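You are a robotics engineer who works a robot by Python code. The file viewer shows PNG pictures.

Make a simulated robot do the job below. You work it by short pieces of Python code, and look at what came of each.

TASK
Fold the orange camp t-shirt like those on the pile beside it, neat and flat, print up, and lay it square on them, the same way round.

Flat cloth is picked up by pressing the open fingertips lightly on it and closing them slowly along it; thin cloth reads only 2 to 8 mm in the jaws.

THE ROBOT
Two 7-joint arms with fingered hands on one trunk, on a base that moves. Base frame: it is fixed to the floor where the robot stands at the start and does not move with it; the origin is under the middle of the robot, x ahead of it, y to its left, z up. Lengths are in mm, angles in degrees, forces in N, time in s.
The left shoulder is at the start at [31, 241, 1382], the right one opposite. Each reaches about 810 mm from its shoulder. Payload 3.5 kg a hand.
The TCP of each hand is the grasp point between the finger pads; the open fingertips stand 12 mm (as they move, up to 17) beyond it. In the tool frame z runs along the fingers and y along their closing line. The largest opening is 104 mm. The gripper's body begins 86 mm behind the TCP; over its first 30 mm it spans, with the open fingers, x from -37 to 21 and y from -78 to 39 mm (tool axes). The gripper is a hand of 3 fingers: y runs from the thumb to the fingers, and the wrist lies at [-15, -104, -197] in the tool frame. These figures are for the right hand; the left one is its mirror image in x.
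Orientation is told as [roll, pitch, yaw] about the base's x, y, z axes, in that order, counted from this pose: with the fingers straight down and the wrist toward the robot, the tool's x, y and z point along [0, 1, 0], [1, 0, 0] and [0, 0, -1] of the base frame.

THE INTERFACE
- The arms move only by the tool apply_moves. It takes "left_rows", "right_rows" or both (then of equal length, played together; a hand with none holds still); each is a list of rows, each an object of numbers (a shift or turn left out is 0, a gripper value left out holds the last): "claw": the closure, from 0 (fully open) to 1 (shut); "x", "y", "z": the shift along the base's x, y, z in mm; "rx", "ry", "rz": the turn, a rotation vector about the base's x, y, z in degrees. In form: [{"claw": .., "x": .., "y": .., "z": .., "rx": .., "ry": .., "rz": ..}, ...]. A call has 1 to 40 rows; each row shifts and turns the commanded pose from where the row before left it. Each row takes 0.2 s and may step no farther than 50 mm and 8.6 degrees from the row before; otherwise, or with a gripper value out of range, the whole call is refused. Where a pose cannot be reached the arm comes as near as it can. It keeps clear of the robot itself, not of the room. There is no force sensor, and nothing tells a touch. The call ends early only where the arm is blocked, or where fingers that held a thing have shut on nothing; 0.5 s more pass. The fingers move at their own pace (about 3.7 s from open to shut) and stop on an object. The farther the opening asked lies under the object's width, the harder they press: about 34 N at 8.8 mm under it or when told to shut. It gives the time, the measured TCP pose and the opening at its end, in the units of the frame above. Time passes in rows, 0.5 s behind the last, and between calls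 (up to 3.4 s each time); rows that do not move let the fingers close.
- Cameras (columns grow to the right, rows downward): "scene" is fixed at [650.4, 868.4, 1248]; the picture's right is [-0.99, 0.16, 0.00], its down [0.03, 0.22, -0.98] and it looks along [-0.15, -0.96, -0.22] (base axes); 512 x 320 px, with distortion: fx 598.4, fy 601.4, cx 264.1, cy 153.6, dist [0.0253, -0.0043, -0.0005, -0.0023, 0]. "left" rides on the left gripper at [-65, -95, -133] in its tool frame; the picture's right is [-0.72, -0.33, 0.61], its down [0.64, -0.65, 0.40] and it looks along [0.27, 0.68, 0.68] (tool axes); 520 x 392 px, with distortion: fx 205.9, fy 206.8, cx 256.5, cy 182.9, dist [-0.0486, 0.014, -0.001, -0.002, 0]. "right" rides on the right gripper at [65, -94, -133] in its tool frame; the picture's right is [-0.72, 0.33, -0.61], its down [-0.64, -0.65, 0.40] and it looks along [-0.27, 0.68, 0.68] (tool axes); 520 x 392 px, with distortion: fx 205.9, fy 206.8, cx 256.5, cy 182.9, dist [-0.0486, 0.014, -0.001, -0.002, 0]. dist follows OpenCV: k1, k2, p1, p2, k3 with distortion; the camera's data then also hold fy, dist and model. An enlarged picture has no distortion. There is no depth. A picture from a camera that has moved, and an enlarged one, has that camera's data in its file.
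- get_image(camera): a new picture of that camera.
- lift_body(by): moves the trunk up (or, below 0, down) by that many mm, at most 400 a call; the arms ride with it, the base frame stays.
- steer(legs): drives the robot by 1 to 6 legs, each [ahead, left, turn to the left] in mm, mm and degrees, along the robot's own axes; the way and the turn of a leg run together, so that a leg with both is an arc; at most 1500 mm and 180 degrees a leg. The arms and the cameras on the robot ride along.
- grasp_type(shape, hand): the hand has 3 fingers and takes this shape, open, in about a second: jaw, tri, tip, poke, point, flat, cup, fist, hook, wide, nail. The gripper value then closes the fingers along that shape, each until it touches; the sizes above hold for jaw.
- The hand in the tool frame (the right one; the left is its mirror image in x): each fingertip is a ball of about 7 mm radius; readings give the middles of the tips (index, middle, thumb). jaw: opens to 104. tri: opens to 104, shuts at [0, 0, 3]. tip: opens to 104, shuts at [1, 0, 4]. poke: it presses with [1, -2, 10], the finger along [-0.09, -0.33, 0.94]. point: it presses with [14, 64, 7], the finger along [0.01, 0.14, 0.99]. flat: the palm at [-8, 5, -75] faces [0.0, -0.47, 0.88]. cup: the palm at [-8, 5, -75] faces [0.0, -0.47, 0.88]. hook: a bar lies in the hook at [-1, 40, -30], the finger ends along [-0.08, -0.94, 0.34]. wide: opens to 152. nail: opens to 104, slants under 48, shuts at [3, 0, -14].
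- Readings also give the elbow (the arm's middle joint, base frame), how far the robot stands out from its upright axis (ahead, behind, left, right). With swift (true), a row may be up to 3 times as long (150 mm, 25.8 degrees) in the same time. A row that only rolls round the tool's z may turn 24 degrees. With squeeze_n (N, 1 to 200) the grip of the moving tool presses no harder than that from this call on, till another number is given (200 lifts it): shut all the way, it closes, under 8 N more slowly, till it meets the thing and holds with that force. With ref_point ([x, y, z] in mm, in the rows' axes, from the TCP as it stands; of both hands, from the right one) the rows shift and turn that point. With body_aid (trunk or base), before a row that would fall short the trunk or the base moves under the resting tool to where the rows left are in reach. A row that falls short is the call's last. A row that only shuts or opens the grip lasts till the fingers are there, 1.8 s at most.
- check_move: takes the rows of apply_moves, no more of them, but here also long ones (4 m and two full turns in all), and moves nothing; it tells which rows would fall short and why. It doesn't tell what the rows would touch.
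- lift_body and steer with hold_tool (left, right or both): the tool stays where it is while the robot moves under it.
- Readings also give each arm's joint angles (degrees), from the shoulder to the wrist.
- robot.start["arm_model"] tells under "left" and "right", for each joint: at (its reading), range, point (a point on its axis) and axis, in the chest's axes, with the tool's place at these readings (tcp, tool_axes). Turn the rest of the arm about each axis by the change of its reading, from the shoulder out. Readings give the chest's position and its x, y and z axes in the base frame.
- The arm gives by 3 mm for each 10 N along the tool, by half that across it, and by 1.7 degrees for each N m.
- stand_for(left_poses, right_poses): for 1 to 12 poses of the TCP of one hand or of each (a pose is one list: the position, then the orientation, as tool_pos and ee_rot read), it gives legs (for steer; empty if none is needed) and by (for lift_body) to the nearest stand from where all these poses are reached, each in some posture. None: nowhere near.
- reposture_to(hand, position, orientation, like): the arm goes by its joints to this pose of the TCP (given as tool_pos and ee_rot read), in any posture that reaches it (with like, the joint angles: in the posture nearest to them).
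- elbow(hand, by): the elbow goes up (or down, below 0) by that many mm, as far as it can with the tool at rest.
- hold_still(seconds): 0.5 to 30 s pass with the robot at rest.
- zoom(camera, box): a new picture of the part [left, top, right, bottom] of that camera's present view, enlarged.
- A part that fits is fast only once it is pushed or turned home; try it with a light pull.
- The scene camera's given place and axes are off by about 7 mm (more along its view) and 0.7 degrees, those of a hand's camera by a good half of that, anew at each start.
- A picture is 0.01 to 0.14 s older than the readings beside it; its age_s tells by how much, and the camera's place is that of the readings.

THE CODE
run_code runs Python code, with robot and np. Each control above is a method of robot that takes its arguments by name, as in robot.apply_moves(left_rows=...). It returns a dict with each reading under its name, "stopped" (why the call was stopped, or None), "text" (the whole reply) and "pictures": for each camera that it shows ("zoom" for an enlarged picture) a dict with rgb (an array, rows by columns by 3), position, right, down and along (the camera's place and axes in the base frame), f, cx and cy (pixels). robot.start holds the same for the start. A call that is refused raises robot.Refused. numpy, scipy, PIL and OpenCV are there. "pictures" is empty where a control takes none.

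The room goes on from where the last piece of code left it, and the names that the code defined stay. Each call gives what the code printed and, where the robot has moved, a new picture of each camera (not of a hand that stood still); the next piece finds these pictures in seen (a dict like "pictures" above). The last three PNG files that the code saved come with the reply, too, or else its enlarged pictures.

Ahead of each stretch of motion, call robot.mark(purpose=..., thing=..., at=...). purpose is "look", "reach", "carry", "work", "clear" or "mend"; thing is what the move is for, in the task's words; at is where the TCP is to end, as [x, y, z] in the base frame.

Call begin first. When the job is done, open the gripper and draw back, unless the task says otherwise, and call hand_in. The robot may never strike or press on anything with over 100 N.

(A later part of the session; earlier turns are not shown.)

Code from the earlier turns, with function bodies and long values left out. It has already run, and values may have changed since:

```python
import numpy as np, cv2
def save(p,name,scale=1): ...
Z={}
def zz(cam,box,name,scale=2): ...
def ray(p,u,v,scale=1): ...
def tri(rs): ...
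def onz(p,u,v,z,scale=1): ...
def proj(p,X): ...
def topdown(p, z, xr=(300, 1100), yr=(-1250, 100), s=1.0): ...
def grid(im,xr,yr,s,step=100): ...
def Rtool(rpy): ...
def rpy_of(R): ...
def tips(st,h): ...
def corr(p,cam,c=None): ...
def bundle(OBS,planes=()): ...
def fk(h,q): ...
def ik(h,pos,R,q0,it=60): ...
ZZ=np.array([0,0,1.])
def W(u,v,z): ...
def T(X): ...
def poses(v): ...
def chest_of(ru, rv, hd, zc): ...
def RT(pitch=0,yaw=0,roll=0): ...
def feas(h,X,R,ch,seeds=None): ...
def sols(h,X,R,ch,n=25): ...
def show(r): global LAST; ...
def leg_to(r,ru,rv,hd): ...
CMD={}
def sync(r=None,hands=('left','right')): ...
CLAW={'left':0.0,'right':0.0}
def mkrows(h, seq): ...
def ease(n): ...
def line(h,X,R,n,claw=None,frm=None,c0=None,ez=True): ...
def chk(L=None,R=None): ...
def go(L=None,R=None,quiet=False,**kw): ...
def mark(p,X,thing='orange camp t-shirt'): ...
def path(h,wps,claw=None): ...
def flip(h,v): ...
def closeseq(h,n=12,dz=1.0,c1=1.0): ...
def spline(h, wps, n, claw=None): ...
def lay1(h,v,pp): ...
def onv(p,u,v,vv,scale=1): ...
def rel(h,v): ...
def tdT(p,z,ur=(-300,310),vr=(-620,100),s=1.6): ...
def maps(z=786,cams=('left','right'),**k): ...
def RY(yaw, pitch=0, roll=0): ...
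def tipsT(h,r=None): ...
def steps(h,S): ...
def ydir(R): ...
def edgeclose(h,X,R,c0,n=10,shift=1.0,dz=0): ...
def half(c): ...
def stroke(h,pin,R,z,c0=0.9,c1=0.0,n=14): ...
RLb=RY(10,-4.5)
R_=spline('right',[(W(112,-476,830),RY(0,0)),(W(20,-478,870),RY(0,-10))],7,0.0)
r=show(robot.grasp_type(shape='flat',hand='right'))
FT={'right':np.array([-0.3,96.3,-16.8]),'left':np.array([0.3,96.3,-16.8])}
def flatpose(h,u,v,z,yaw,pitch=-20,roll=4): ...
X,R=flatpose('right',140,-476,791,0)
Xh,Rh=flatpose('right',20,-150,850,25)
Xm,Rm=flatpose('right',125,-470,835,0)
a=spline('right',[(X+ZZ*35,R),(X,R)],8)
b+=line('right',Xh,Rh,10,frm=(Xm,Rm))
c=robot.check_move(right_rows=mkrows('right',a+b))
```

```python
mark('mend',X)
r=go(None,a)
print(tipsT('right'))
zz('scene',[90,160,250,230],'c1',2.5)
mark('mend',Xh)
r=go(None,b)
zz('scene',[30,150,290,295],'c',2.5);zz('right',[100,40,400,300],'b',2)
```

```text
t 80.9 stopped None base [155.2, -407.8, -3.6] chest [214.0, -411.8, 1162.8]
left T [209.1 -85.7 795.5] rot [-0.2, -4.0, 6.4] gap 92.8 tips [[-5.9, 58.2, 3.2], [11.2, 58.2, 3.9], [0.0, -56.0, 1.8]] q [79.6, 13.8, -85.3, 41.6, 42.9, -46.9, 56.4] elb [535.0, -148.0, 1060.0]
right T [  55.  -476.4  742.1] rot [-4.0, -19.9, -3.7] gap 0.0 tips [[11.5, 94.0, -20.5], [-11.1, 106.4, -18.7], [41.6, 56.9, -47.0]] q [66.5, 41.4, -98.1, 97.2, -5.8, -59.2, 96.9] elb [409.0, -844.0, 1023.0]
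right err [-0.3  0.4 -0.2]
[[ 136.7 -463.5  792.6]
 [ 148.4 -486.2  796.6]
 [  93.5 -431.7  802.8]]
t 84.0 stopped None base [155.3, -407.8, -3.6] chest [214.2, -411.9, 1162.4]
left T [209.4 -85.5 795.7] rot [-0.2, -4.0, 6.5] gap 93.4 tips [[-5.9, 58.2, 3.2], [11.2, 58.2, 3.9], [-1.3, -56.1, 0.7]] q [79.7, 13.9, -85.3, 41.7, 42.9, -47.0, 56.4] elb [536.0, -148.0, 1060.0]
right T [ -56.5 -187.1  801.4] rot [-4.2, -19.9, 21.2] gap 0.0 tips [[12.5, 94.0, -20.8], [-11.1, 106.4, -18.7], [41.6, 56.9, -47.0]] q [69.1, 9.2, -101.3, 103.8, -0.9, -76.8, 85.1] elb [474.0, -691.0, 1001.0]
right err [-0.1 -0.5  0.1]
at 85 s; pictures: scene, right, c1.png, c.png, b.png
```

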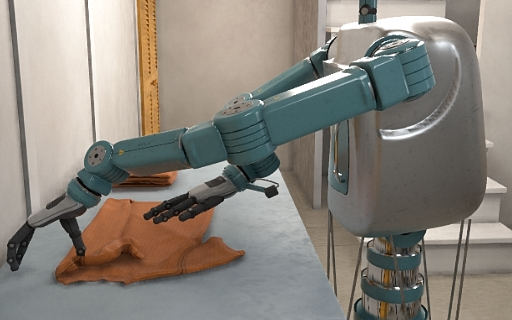

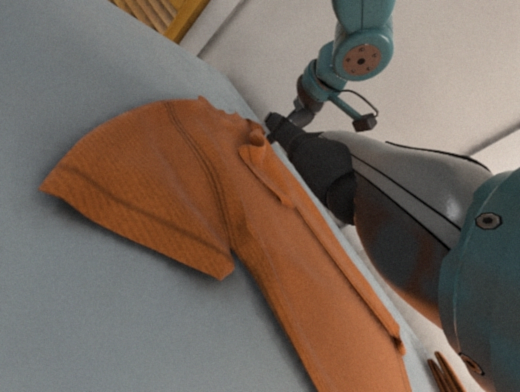

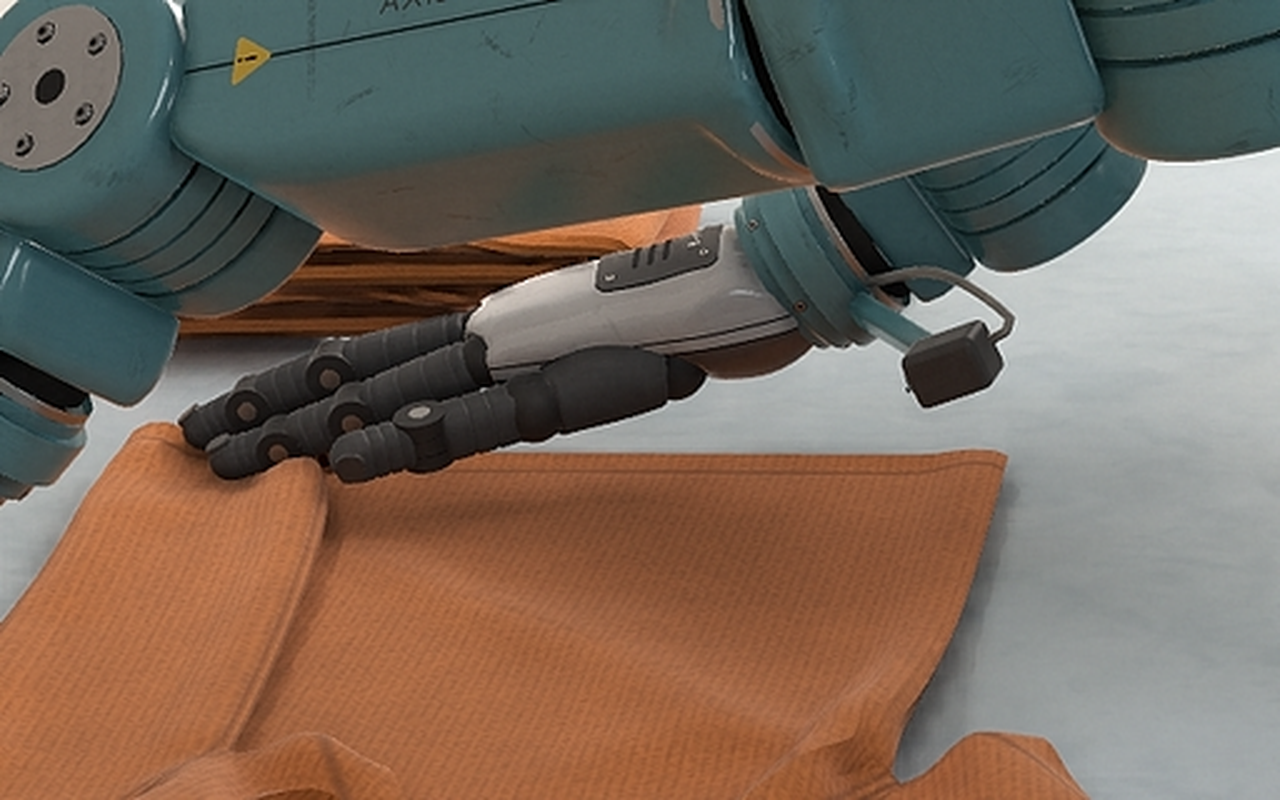

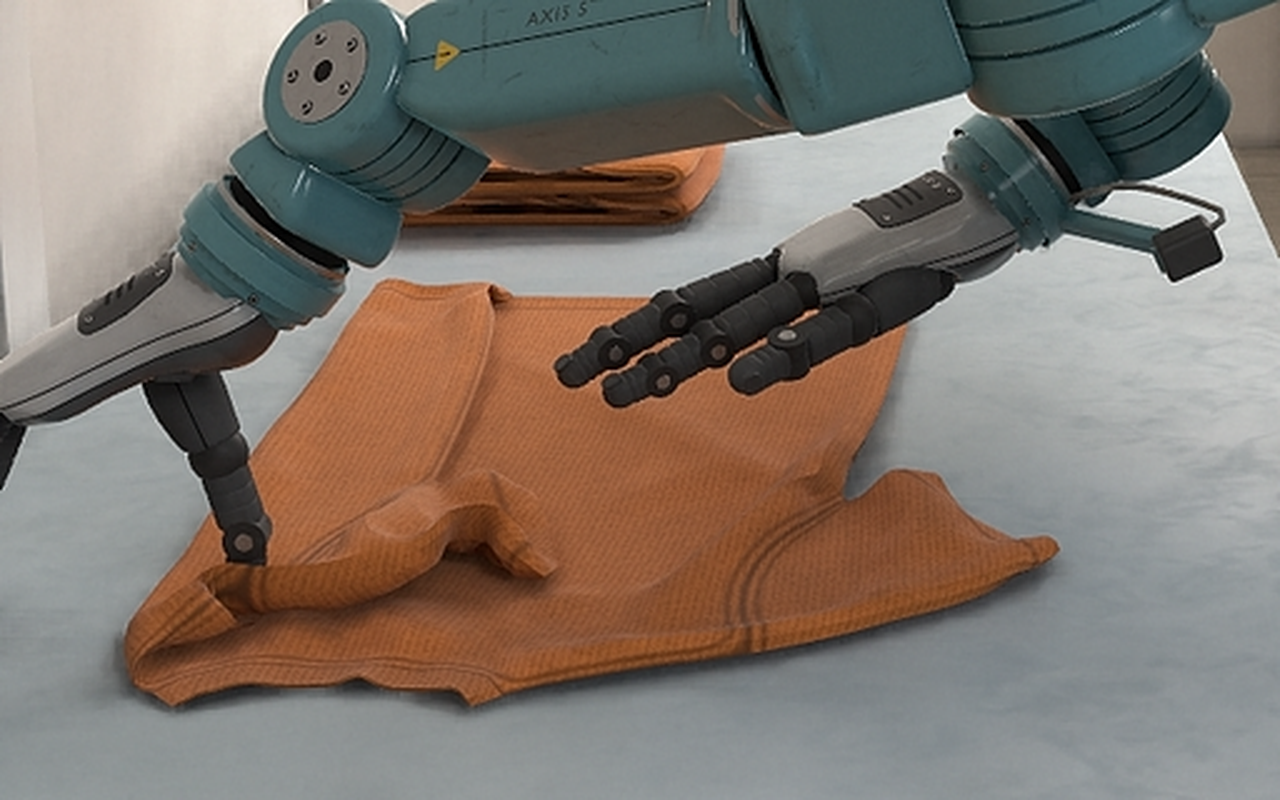

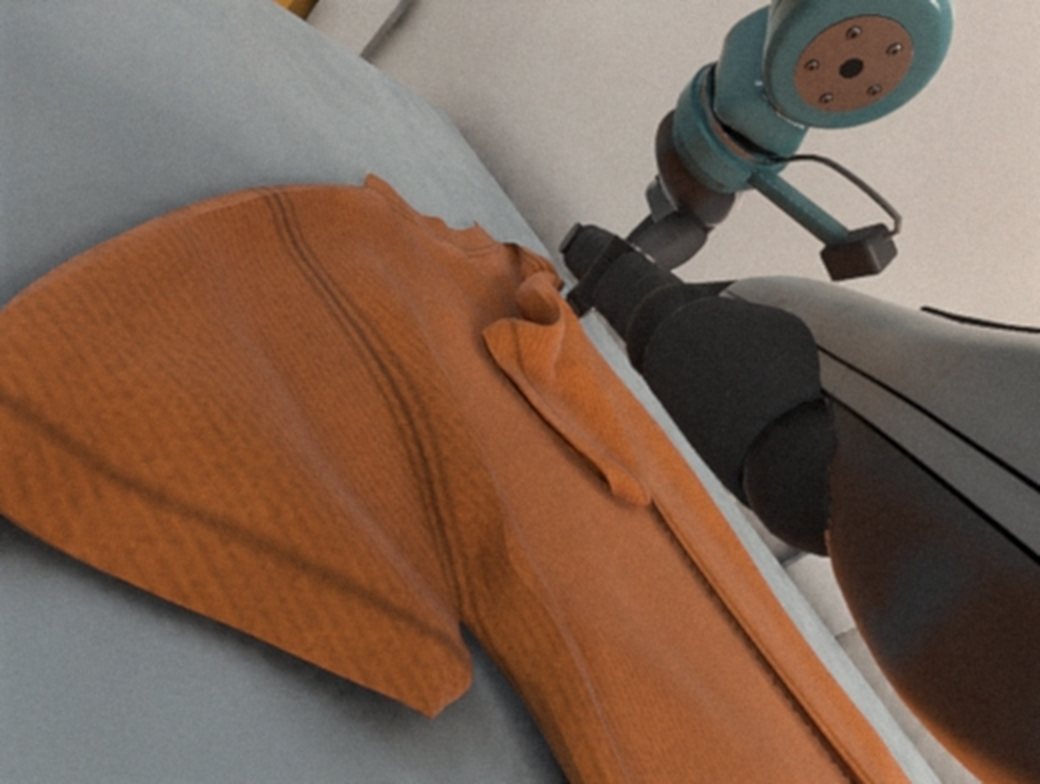

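```python
zz('right',[215,115,315,220],'b',2.5);zz('scene',[50,225,170,295],'c',2.5)
```

```text
at 87 s; pictures: b.png, c.png
```

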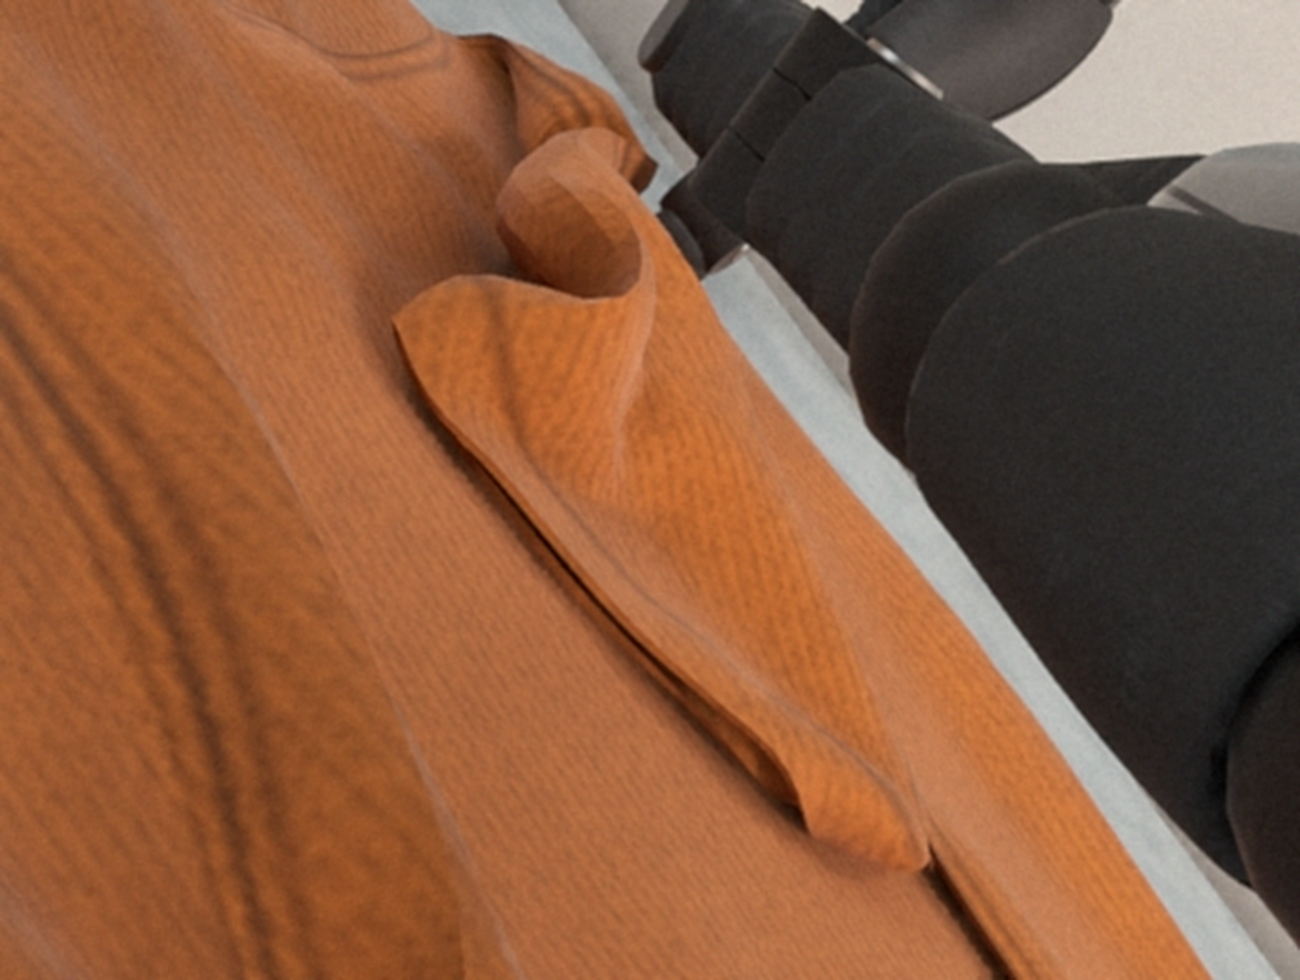

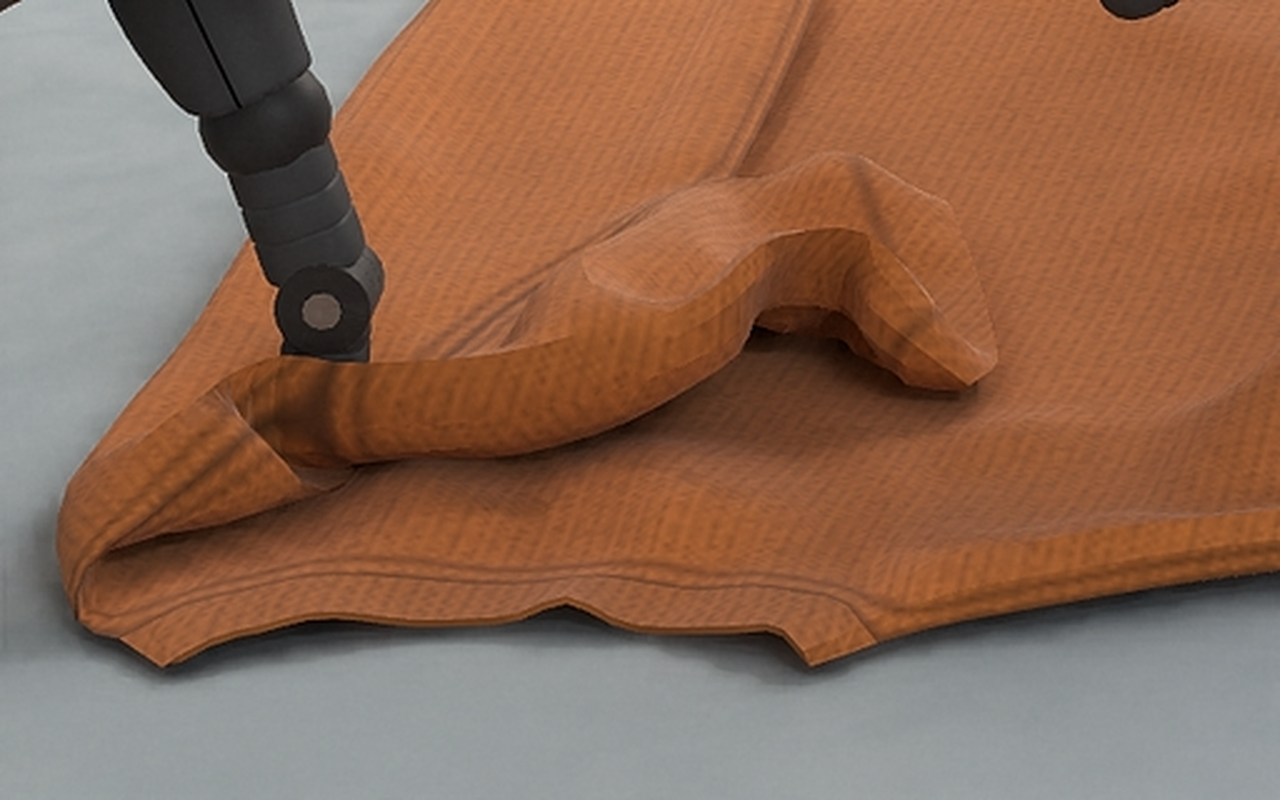

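```python
B=corr(Z['b'],'right');C=corr(Z['c'],'scene')
for n,(b_,c_) in dict(tip=((393,318),(975,385)),crest=((625,293),(860,232)),crest2=((590,130),(690,300)),low=((925,862),(845,155)),cuffmid=((790,770),(950,205))).items():
    X,e=tri([ray(B,*b_,2.5),ray(C,*c_,2.5)]);print(n,T(X),e)
print('collar tips',T(onz(C,165,667,780,2.5)),T(onz(C,812,667,781,2.5)))
```

```text
tip [  40.9 -101.8  788.9] [0.2, 0.2]
crest [  62.3 -116.1  813.2] [0.4, 0.4]
crest2 [ 88.8 -85.3 815. ] [1.7, 1.7]
low [  78.5 -211.   793.5] [0.1, 0.1]
cuffmid [  55.3 -186.6  792.2] [0.6, 0.6]
collar tips [165.1  -9.7 780. ] [ 56.6   0.3 781. ]
at 87 s; pictures: none, as the robot has not moved
```

```python
FT['right']=np.array([0.7,100.2,-19.7])
def fp(u,v,z,yaw=13): return flatpose('right',u,v,z,yaw,-24,-2)
X0,R=fp(116,-107,794)
for n,pt in dict(idx=[12.5,94,-20.8],mid=[-11.1,106.4,-18.7],th=[41.6,56.9,-47],cam=[65,-94,-133],wrist=[-15,-104,-197],palm=[-8,5,-75]).items(): print(n,T(X0+R@np.array(pt)))
a=spline('right',[(fp(110,-109,832)[0],R),(X0,R)],9)
b=line('right',fp(60,-120,793.5)[0],R,8,frm=(X0,R),ez=False)
print(steps('right',a+b))
c=robot.check_move(right_rows=mkrows('right',a+b));print(c['text'])
if 'every row is in reach' in c['text']:
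    mark('mend',b[-1][0])
    r=go(None,a+b)
    print(tipsT('right'),tipsT('left'))
    zz('scene',[40,200,240,300],'c',2.5)
```

```text
idx [107.2 -97.  792.9]
mid [ 124.7 -117.1  795.2]
th [ 57.1 -79.6 802.6]
cam [-116.2  -98.7  820.5]
wrist [-130.8 -186.4  872.3]
palm [  11.9 -141.9  805.5]
(np.float64(21.500448691544104), np.float64(2.631428558044845))
every row is in reach
right fingertips at the last pose, as now bent (base frame): [[736.0, -286.0, 792.0], [752.0, -306.0, 794.0], [688.0, -265.0, 801.0]]
t 93.2 stopped None base [155.3, -407.8, -3.6] chest [214.1, -411.7, 1162.6]
left T [209.  -85.2 795.2] rot [-0.1, -4.0, 6.4] gap 91.7 tips [[-5.9, 58.2, 3.2], [11.2, 58.2, 3.9], [-1.3, -56.1, 0.7]] q [79.6, 13.9, -85.3, 41.7, 42.9, -46.9, 56.4] elb [535.0, -148.0, 1060.0]
right T [ -21.5 -139.3  734.3] rot [2.0, -23.9, 9.5] gap 0.0 tips [[12.5, 94.0, -20.8], [-11.2, 106.3, -19.9], [41.6, 56.9, -47.0]] q [51.8, -2.9, -91.1, 75.5, -19.1, -66.1, 89.6] elb [422.0, -623.0, 937.0]
right err [-0.1 -0.5 -0.4]
[[  51.2 -110.2  791.8]
 [  68.2 -130.5  795.2]
 [   1.   -93.   801.6]] [[267.4 -80.8 796.1]
 [264.5 -63.9 795.3]
 [154.2 -96.3 790.6]]
at 93 s; pictures: scene, right, c.png
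```

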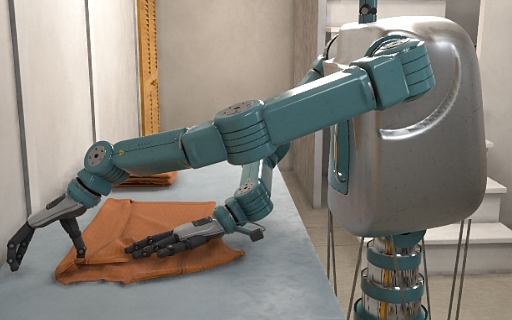

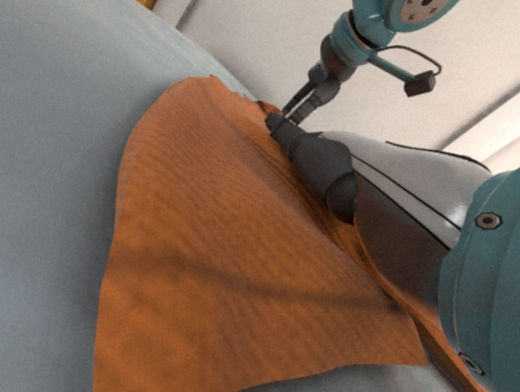

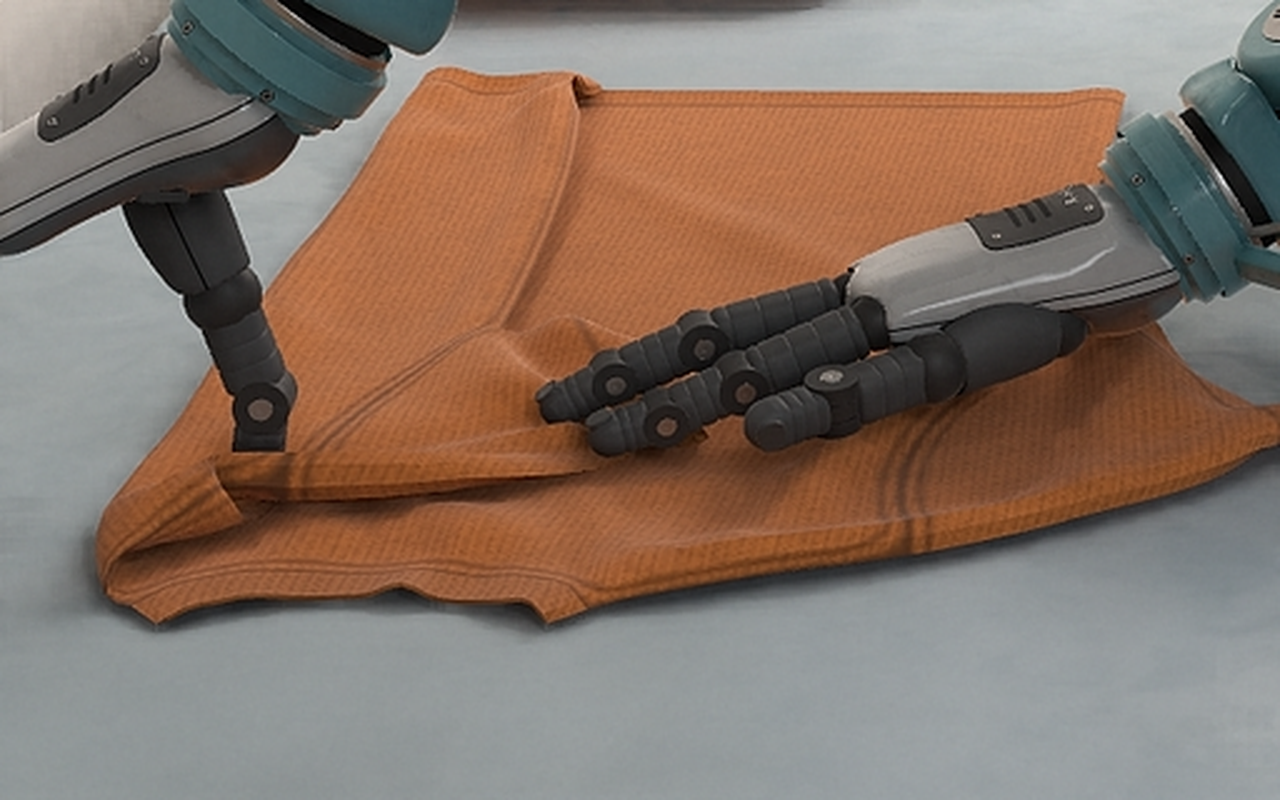

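```python
a=line('right',fp(12,-131,793.5)[0],R,7,ez=False)
b=line('right',fp(0,-150,840)[0],R,4,frm=a[-1][:2])
c=robot.check_move(right_rows=mkrows('right',a+b));print(c['text'])
if 'every row is in reach' in c['text']:
    mark('mend',b[-1][0])
    r=go(None,a+b)
    print(tipsT('right'),tipsT('left'))
    zz('scene',[40,200,240,300],'c',2.5);zz('left',[190,200,420,392],'a',2)
```

```text
every row is in reach
right fingertips at the last pose, as now bent (base frame): [[675.0, -312.0, 838.0], [690.0, -332.0, 841.0], [626.0, -291.0, 848.0]]
t 97.9 stopped None base [155.3, -407.8, -3.6] chest [214.2, -411.7, 1162.3]
left T [209.  -85.1 795.2] rot [-0.1, -4.0, 6.4] gap 91.7 tips [[-5.9, 58.2, 3.2], [11.2, 58.2, 3.9], [-1.3, -56.1, 0.7]] q [79.7, 13.9, -85.3, 41.8, 42.8, -47.0, 56.5] elb [536.0, -147.0, 1060.0]
right T [ -81.7 -168.9  781. ] rot [2.0, -23.9, 9.5] gap 0.0 tips [[12.5, 94.0, -20.8], [-11.9, 105.8, -19.1], [41.6, 56.9, -47.0]] q [49.6, 5.2, -91.2, 99.8, -19.9, -81.5, 84.2] elb [413.0, -665.0, 927.0]
right err [-0.3 -0.1 -0.2]
[[  -9.1 -139.8  838.5]
 [   8.  -160.8  840.9]
 [ -59.2 -122.6  848.3]] [[267.4 -80.7 796.1]
 [264.5 -63.8 795.3]
 [154.2 -96.2 790.6]]
at 98 s; pictures: scene, right, c.png, a.png
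```

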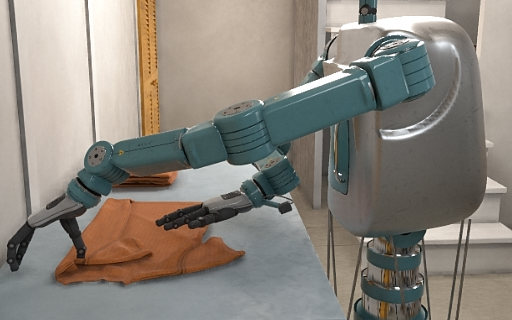

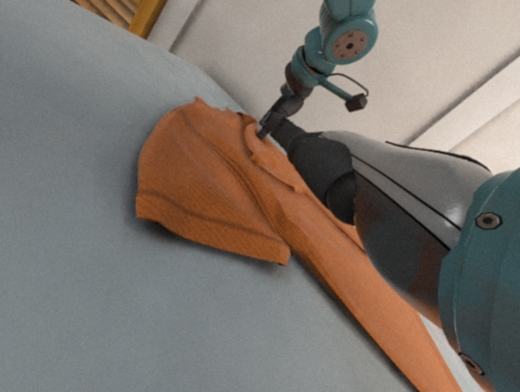

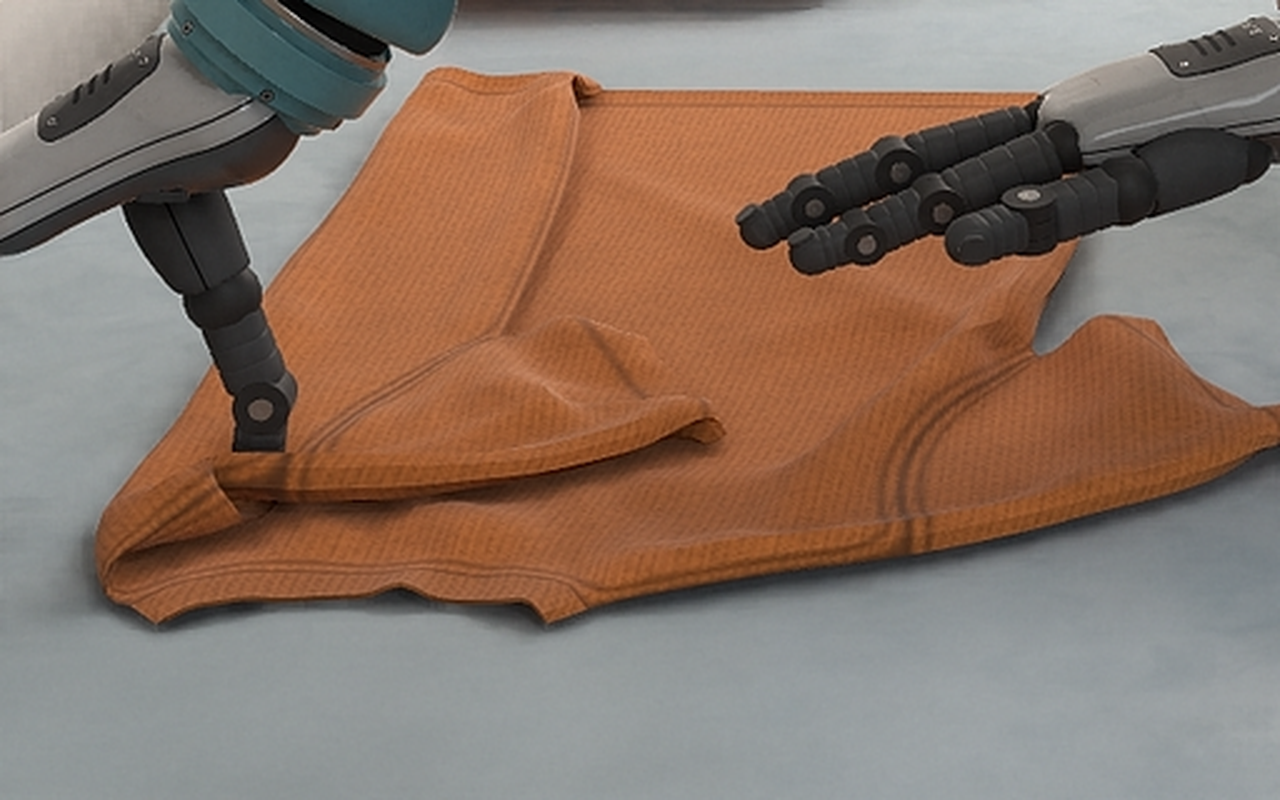

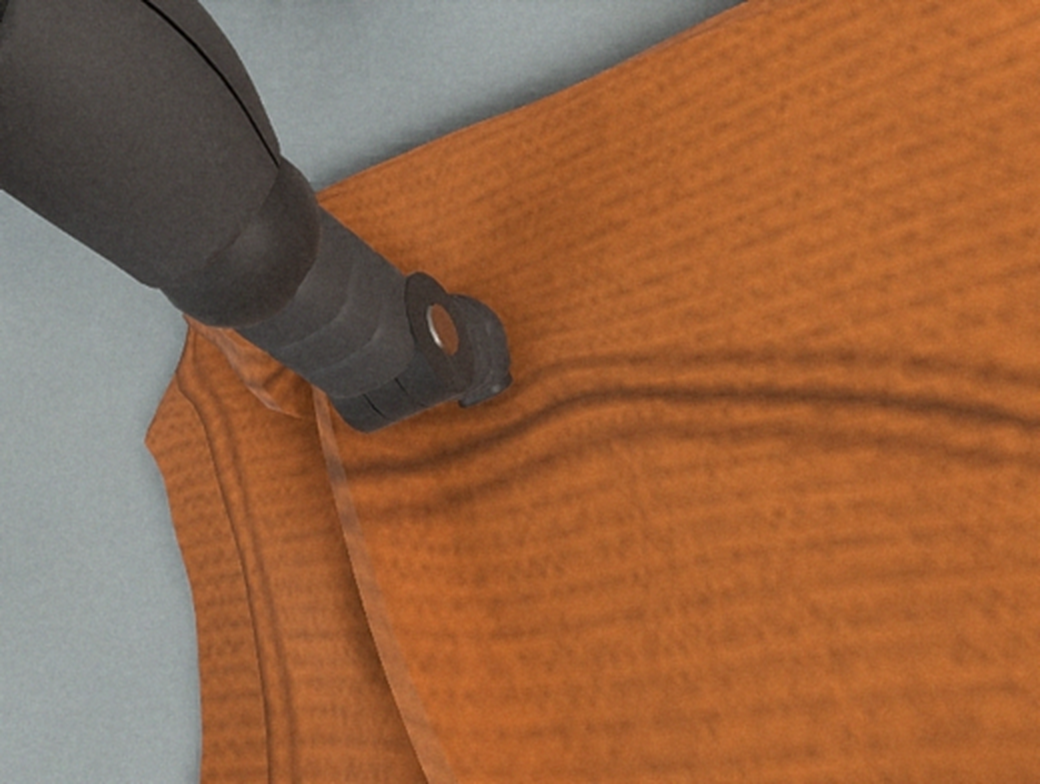

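```python
mark('reach',W(-70,-470,900))
L=spline('left',[(W(206,-86,830),RY(10,-4)),(W(100,-90,915),RY(5,0)),(W(-40,-95,925),RY(0,0))],13,0.5)
R_=spline('right',[(W(-80,-260,850),RY(10,-14)),(W(-60,-470,915),RY(0,0))],13)
print(steps('left',L),steps('right',R_))
c=robot.check_move(left_rows=mkrows('left',L),right_rows=mkrows('right',R_));print(c['text'])
if 'every row is in reach' in c['text']:
    r=go(L,R_)
    r=show(robot.grasp_type(shape='jaw',hand='right'));CLAW['right']=0
    zz('scene',[40,170,260,295],'c',2.5);maps(785)
```

```text
(np.float64(33.06999555307474), np.float64(1.7303420913536582)) (np.float64(31.59393768030603), np.float64(2.6065630126527997))
every row is in reach
left fingertips at the last pose, as now bent (base frame): [[703.0, -275.0, 921.0], [704.0, -258.0, 920.0], [590.0, -262.0, 923.0]]
right fingertips at the last pose, as now bent (base frame): [[697.0, -631.0, 935.0], [707.0, -655.0, 933.0], [662.0, -600.0, 961.0]]
t 101.5 stopped None base [155.3, -407.8, -3.6] chest [214.8, -411.6, 1162.6]
left T [-40.3 -95.8 923.5] rot [0.1, 0.0, -3.7] gap 49.7 tips [[-5.9, 33.5, 4.1], [10.5, 31.9, 3.1], [0.0, -29.9, 2.9]] q [88.7, 50.8, -86.2, 128.9, 45.5, -83.4, 79.9] elb [474.0, 28.0, 1121.0]
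right T [ -59.3 -470.4  914.2] rot [0.1, -0.2, -3.4] gap 0.0 tips [[12.5, 94.0, -20.8], [-11.9, 105.8, -19.1], [41.6, 56.9, -47.0]] q [58.7, 51.5, -54.7, 133.5, 37.9, -92.8, 65.0] elb [370.0, -885.0, 1037.0]
left err [-0.3 -0.8 -1.5]
right err [ 0.7 -0.4 -0.8]
t 102.4 stopped None base [155.3, -407.8, -3.6] chest [214.6, -411.7, 1162.6]
left T [-40.  -96.1 923.8] rot [0.1, 0.0, -3.8] gap 51.8 tips [[-6.1, 33.2, 3.9], [11.5, 32.9, 4.0], [0.0, -34.8, 2.8]] q [88.7, 50.7, -86.1, 128.8, 45.6, -83.4, 79.8] elb [474.0, 28.0, 1121.0]
right T [ -59.5 -470.1  914.2] rot [0.0, -0.2, -3.4] gap 97.3 tips [[6.2, 60.2, 1.6], [-10.7, 61.1, 3.0], [9.8, -52.2, 4.4]] q [58.7, 51.4, -54.8, 133.5, 37.8, -92.9, 65.0] elb [370.0, -885.0, 1037.0]
at 103 s; pictures: scene, right, left, c.png, m_left.png, m_right.png
```

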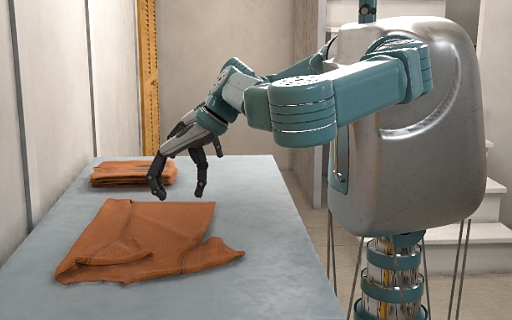

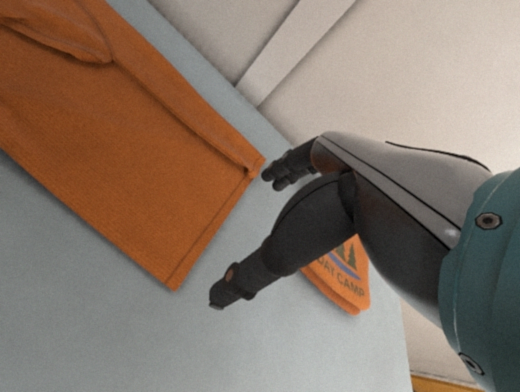

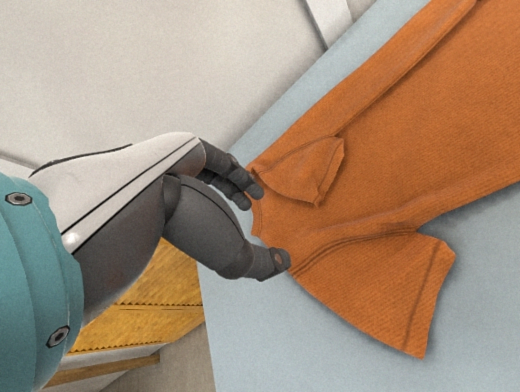

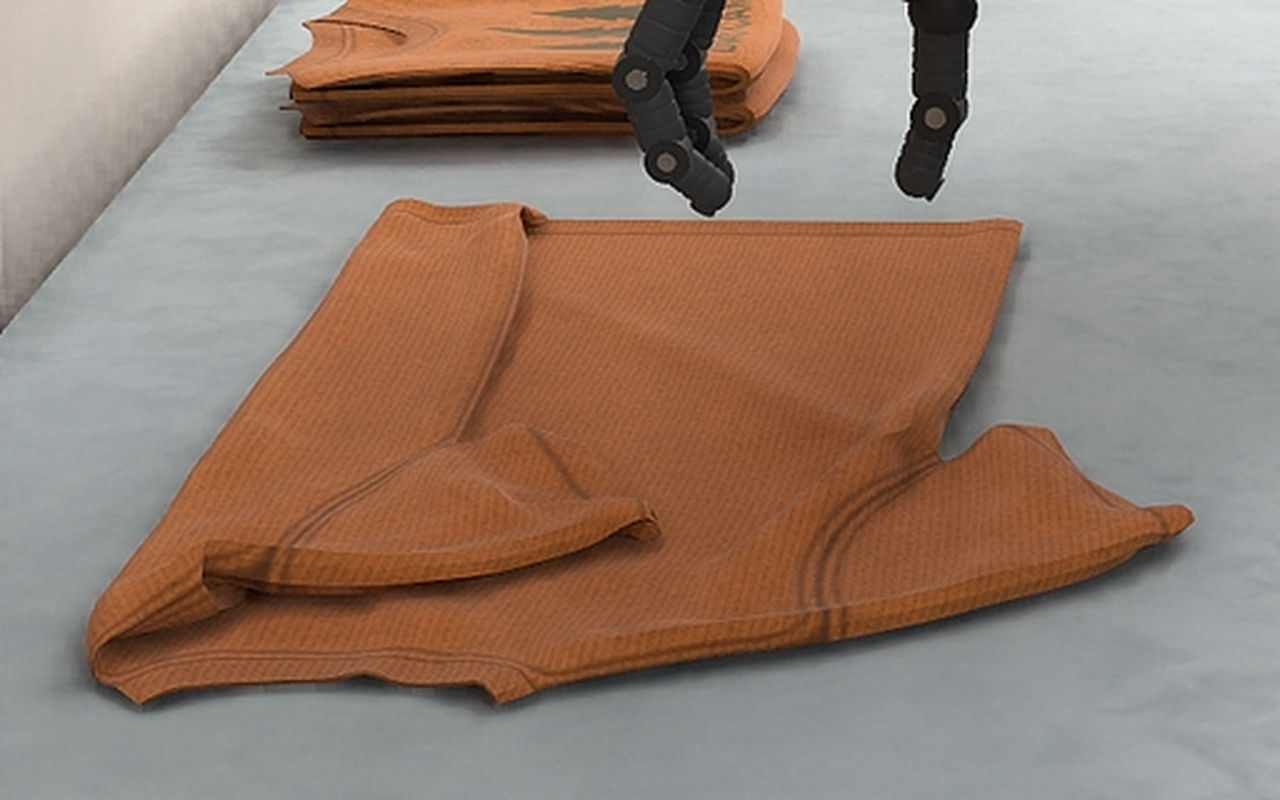

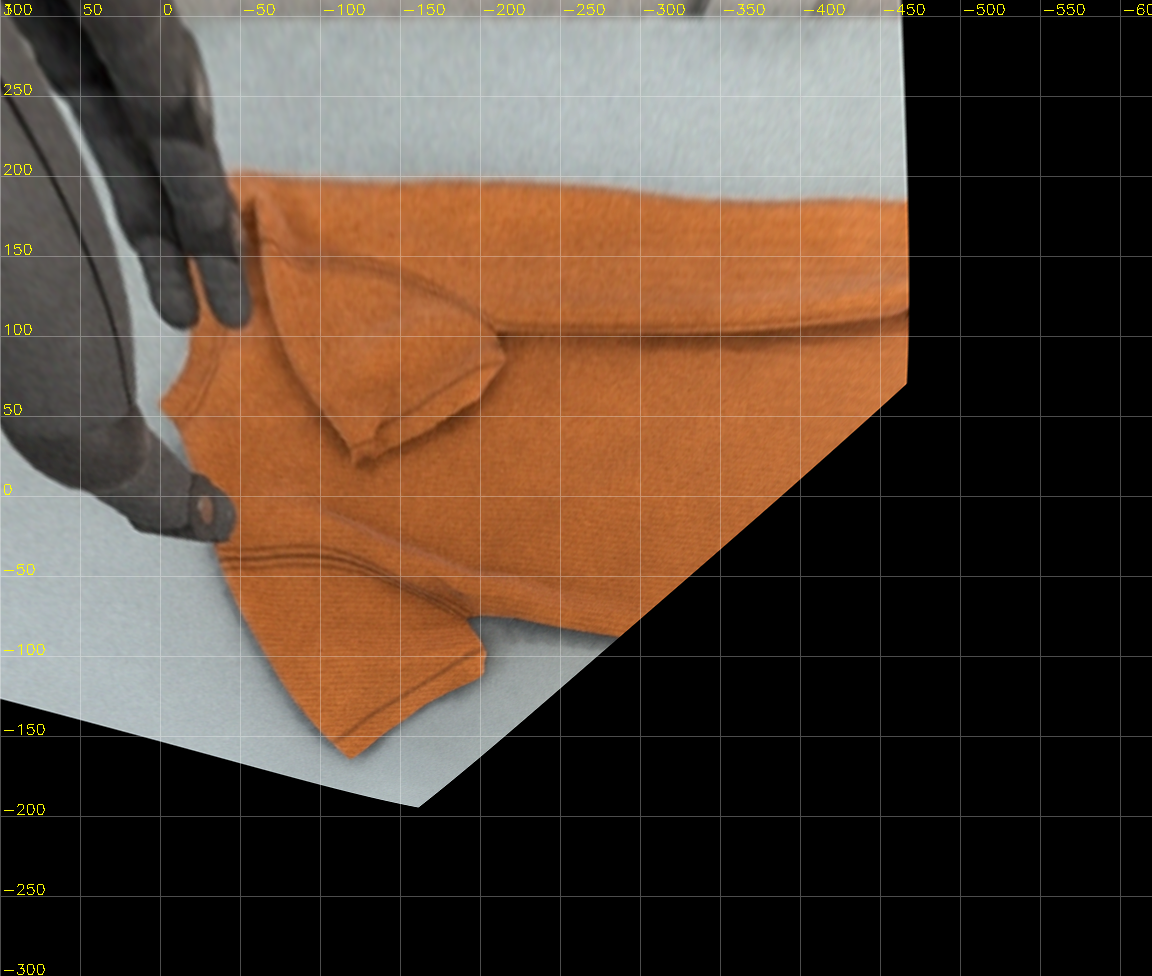

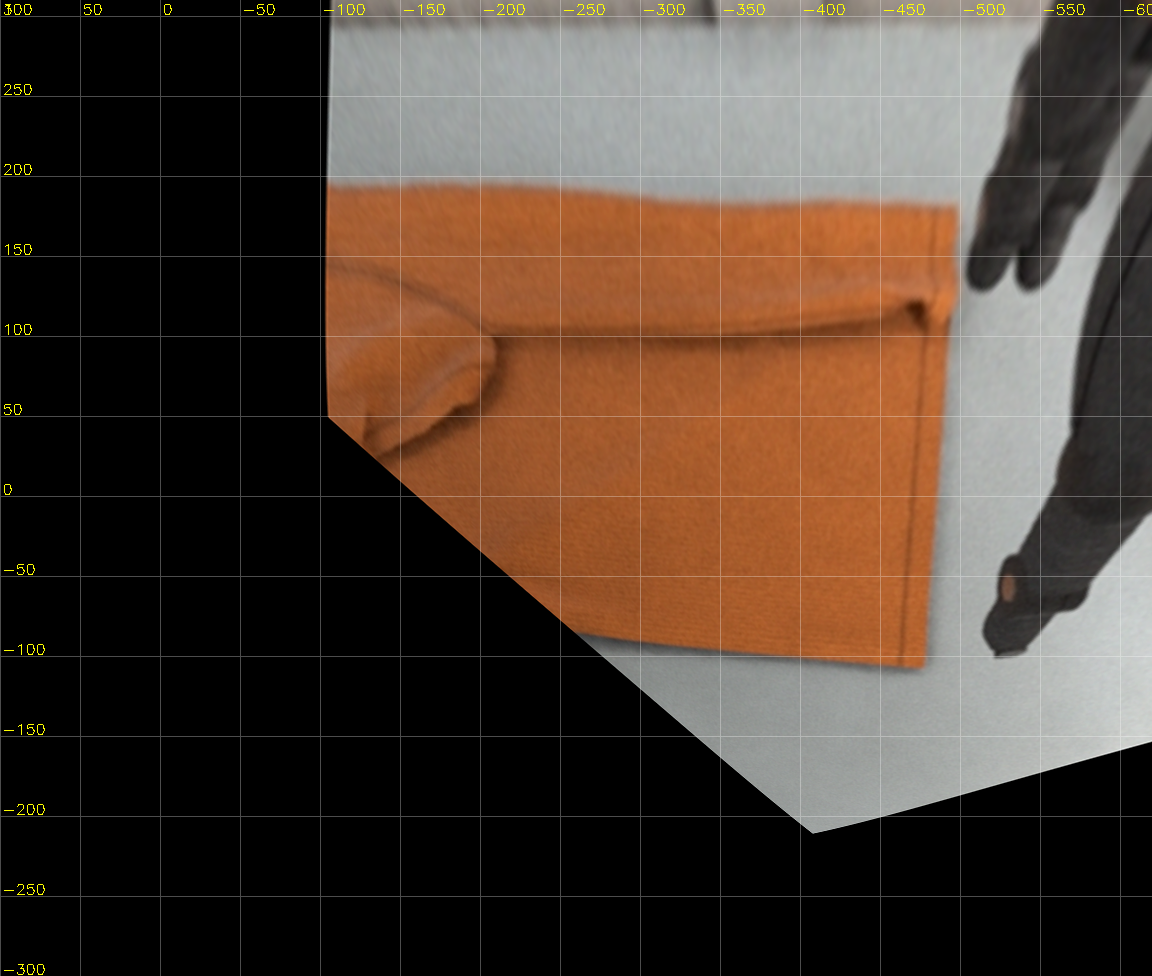

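```python
RL=RY(32,-1.5);RR=RY(-4,-1.5)
XL=W(-115,-128,791.7)-ydir(RL)*half(0.68);XR=W(-73,-456,791.7)-ydir(RR)*half(0.71)
print(T(XL),T(XR))
L=spline('left',[(XL+ZZ*40,RL),(XL,RL)],12,0.68)
R_=spline('right',[(XR+ZZ*40,RR),(XR,RR)],12,None)
R_=[(x,r_,0.71) for x,r_,_ in R_]
print(steps('left',L),steps('right',R_))
c=robot.check_move(left_rows=mkrows('left',L),right_rows=mkrows('right',R_));print(c['text'])
if 'every row is in reach' in c['text']:
    mark('reach',XR)
    r=go(L,R_)
    print(tipsT('left'),tipsT('right'))
    zz('left',[180,120,380,320],'a',2);zz('right',[150,120,350,320],'b',2);zz('scene',[150,170,290,280],'c',2.5)
```

```text
[-135.2 -140.6  791.7] [ -95.2 -454.4  791.7]
(np.float64(19.15766801277326), np.float64(5.0647112538991514)) (np.float64(13.438753386127065), np.float64(0.7369017903260551))
every row is in reach
left fingertips at the last pose, as now bent (base frame): [[580.0, -294.0, 787.0], [572.0, -279.0, 787.0], [518.0, -320.0, 787.0]]
right fingertips at the last pose, as now bent (base frame): [[626.0, -621.0, 789.0], [626.0, -637.0, 788.0], [509.0, -611.0, 787.0]]
t 105.6 stopped None base [155.2, -407.8, -3.6] chest [214.3, -411.7, 1161.7]
left T [-135.  -141.4  792.6] rot [-0.3, -1.6, 28.0] gap 33.2 tips [[-6.5, 23.0, 3.9], [10.1, 23.6, 4.5], [0.7, -23.2, 2.5]] q [84.5, 24.6, -115.0, 127.5, 35.5, -105.7, 141.9] elb [529.0, -90.0, 1073.0]
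right T [ -94.7 -454.4  792.8] rot [-0.1, -1.6, -7.6] gap 29.0 tips [[7.1, 22.0, 4.8], [-10.8, 22.3, 4.1], [0.4, -23.2, 3.2]] q [43.0, 48.7, -66.7, 130.4, 11.9, -85.1, 75.9] elb [334.0, -871.0, 982.0]
left err [ 0.3 -0.8  0.9]
right err [0.6 0.1 1.1]
[[-111.9 -134.8  789.4]
 [-120.1 -120.4  788.7]
 [-155.  -153.   789.4]] [[ -72.1 -448.8  788.6]
 [ -73.1 -466.7  789.3]
 [-117.7 -452.4  789. ]]
at 106 s; pictures: scene, right, left, a.png, b.png, c.png
```

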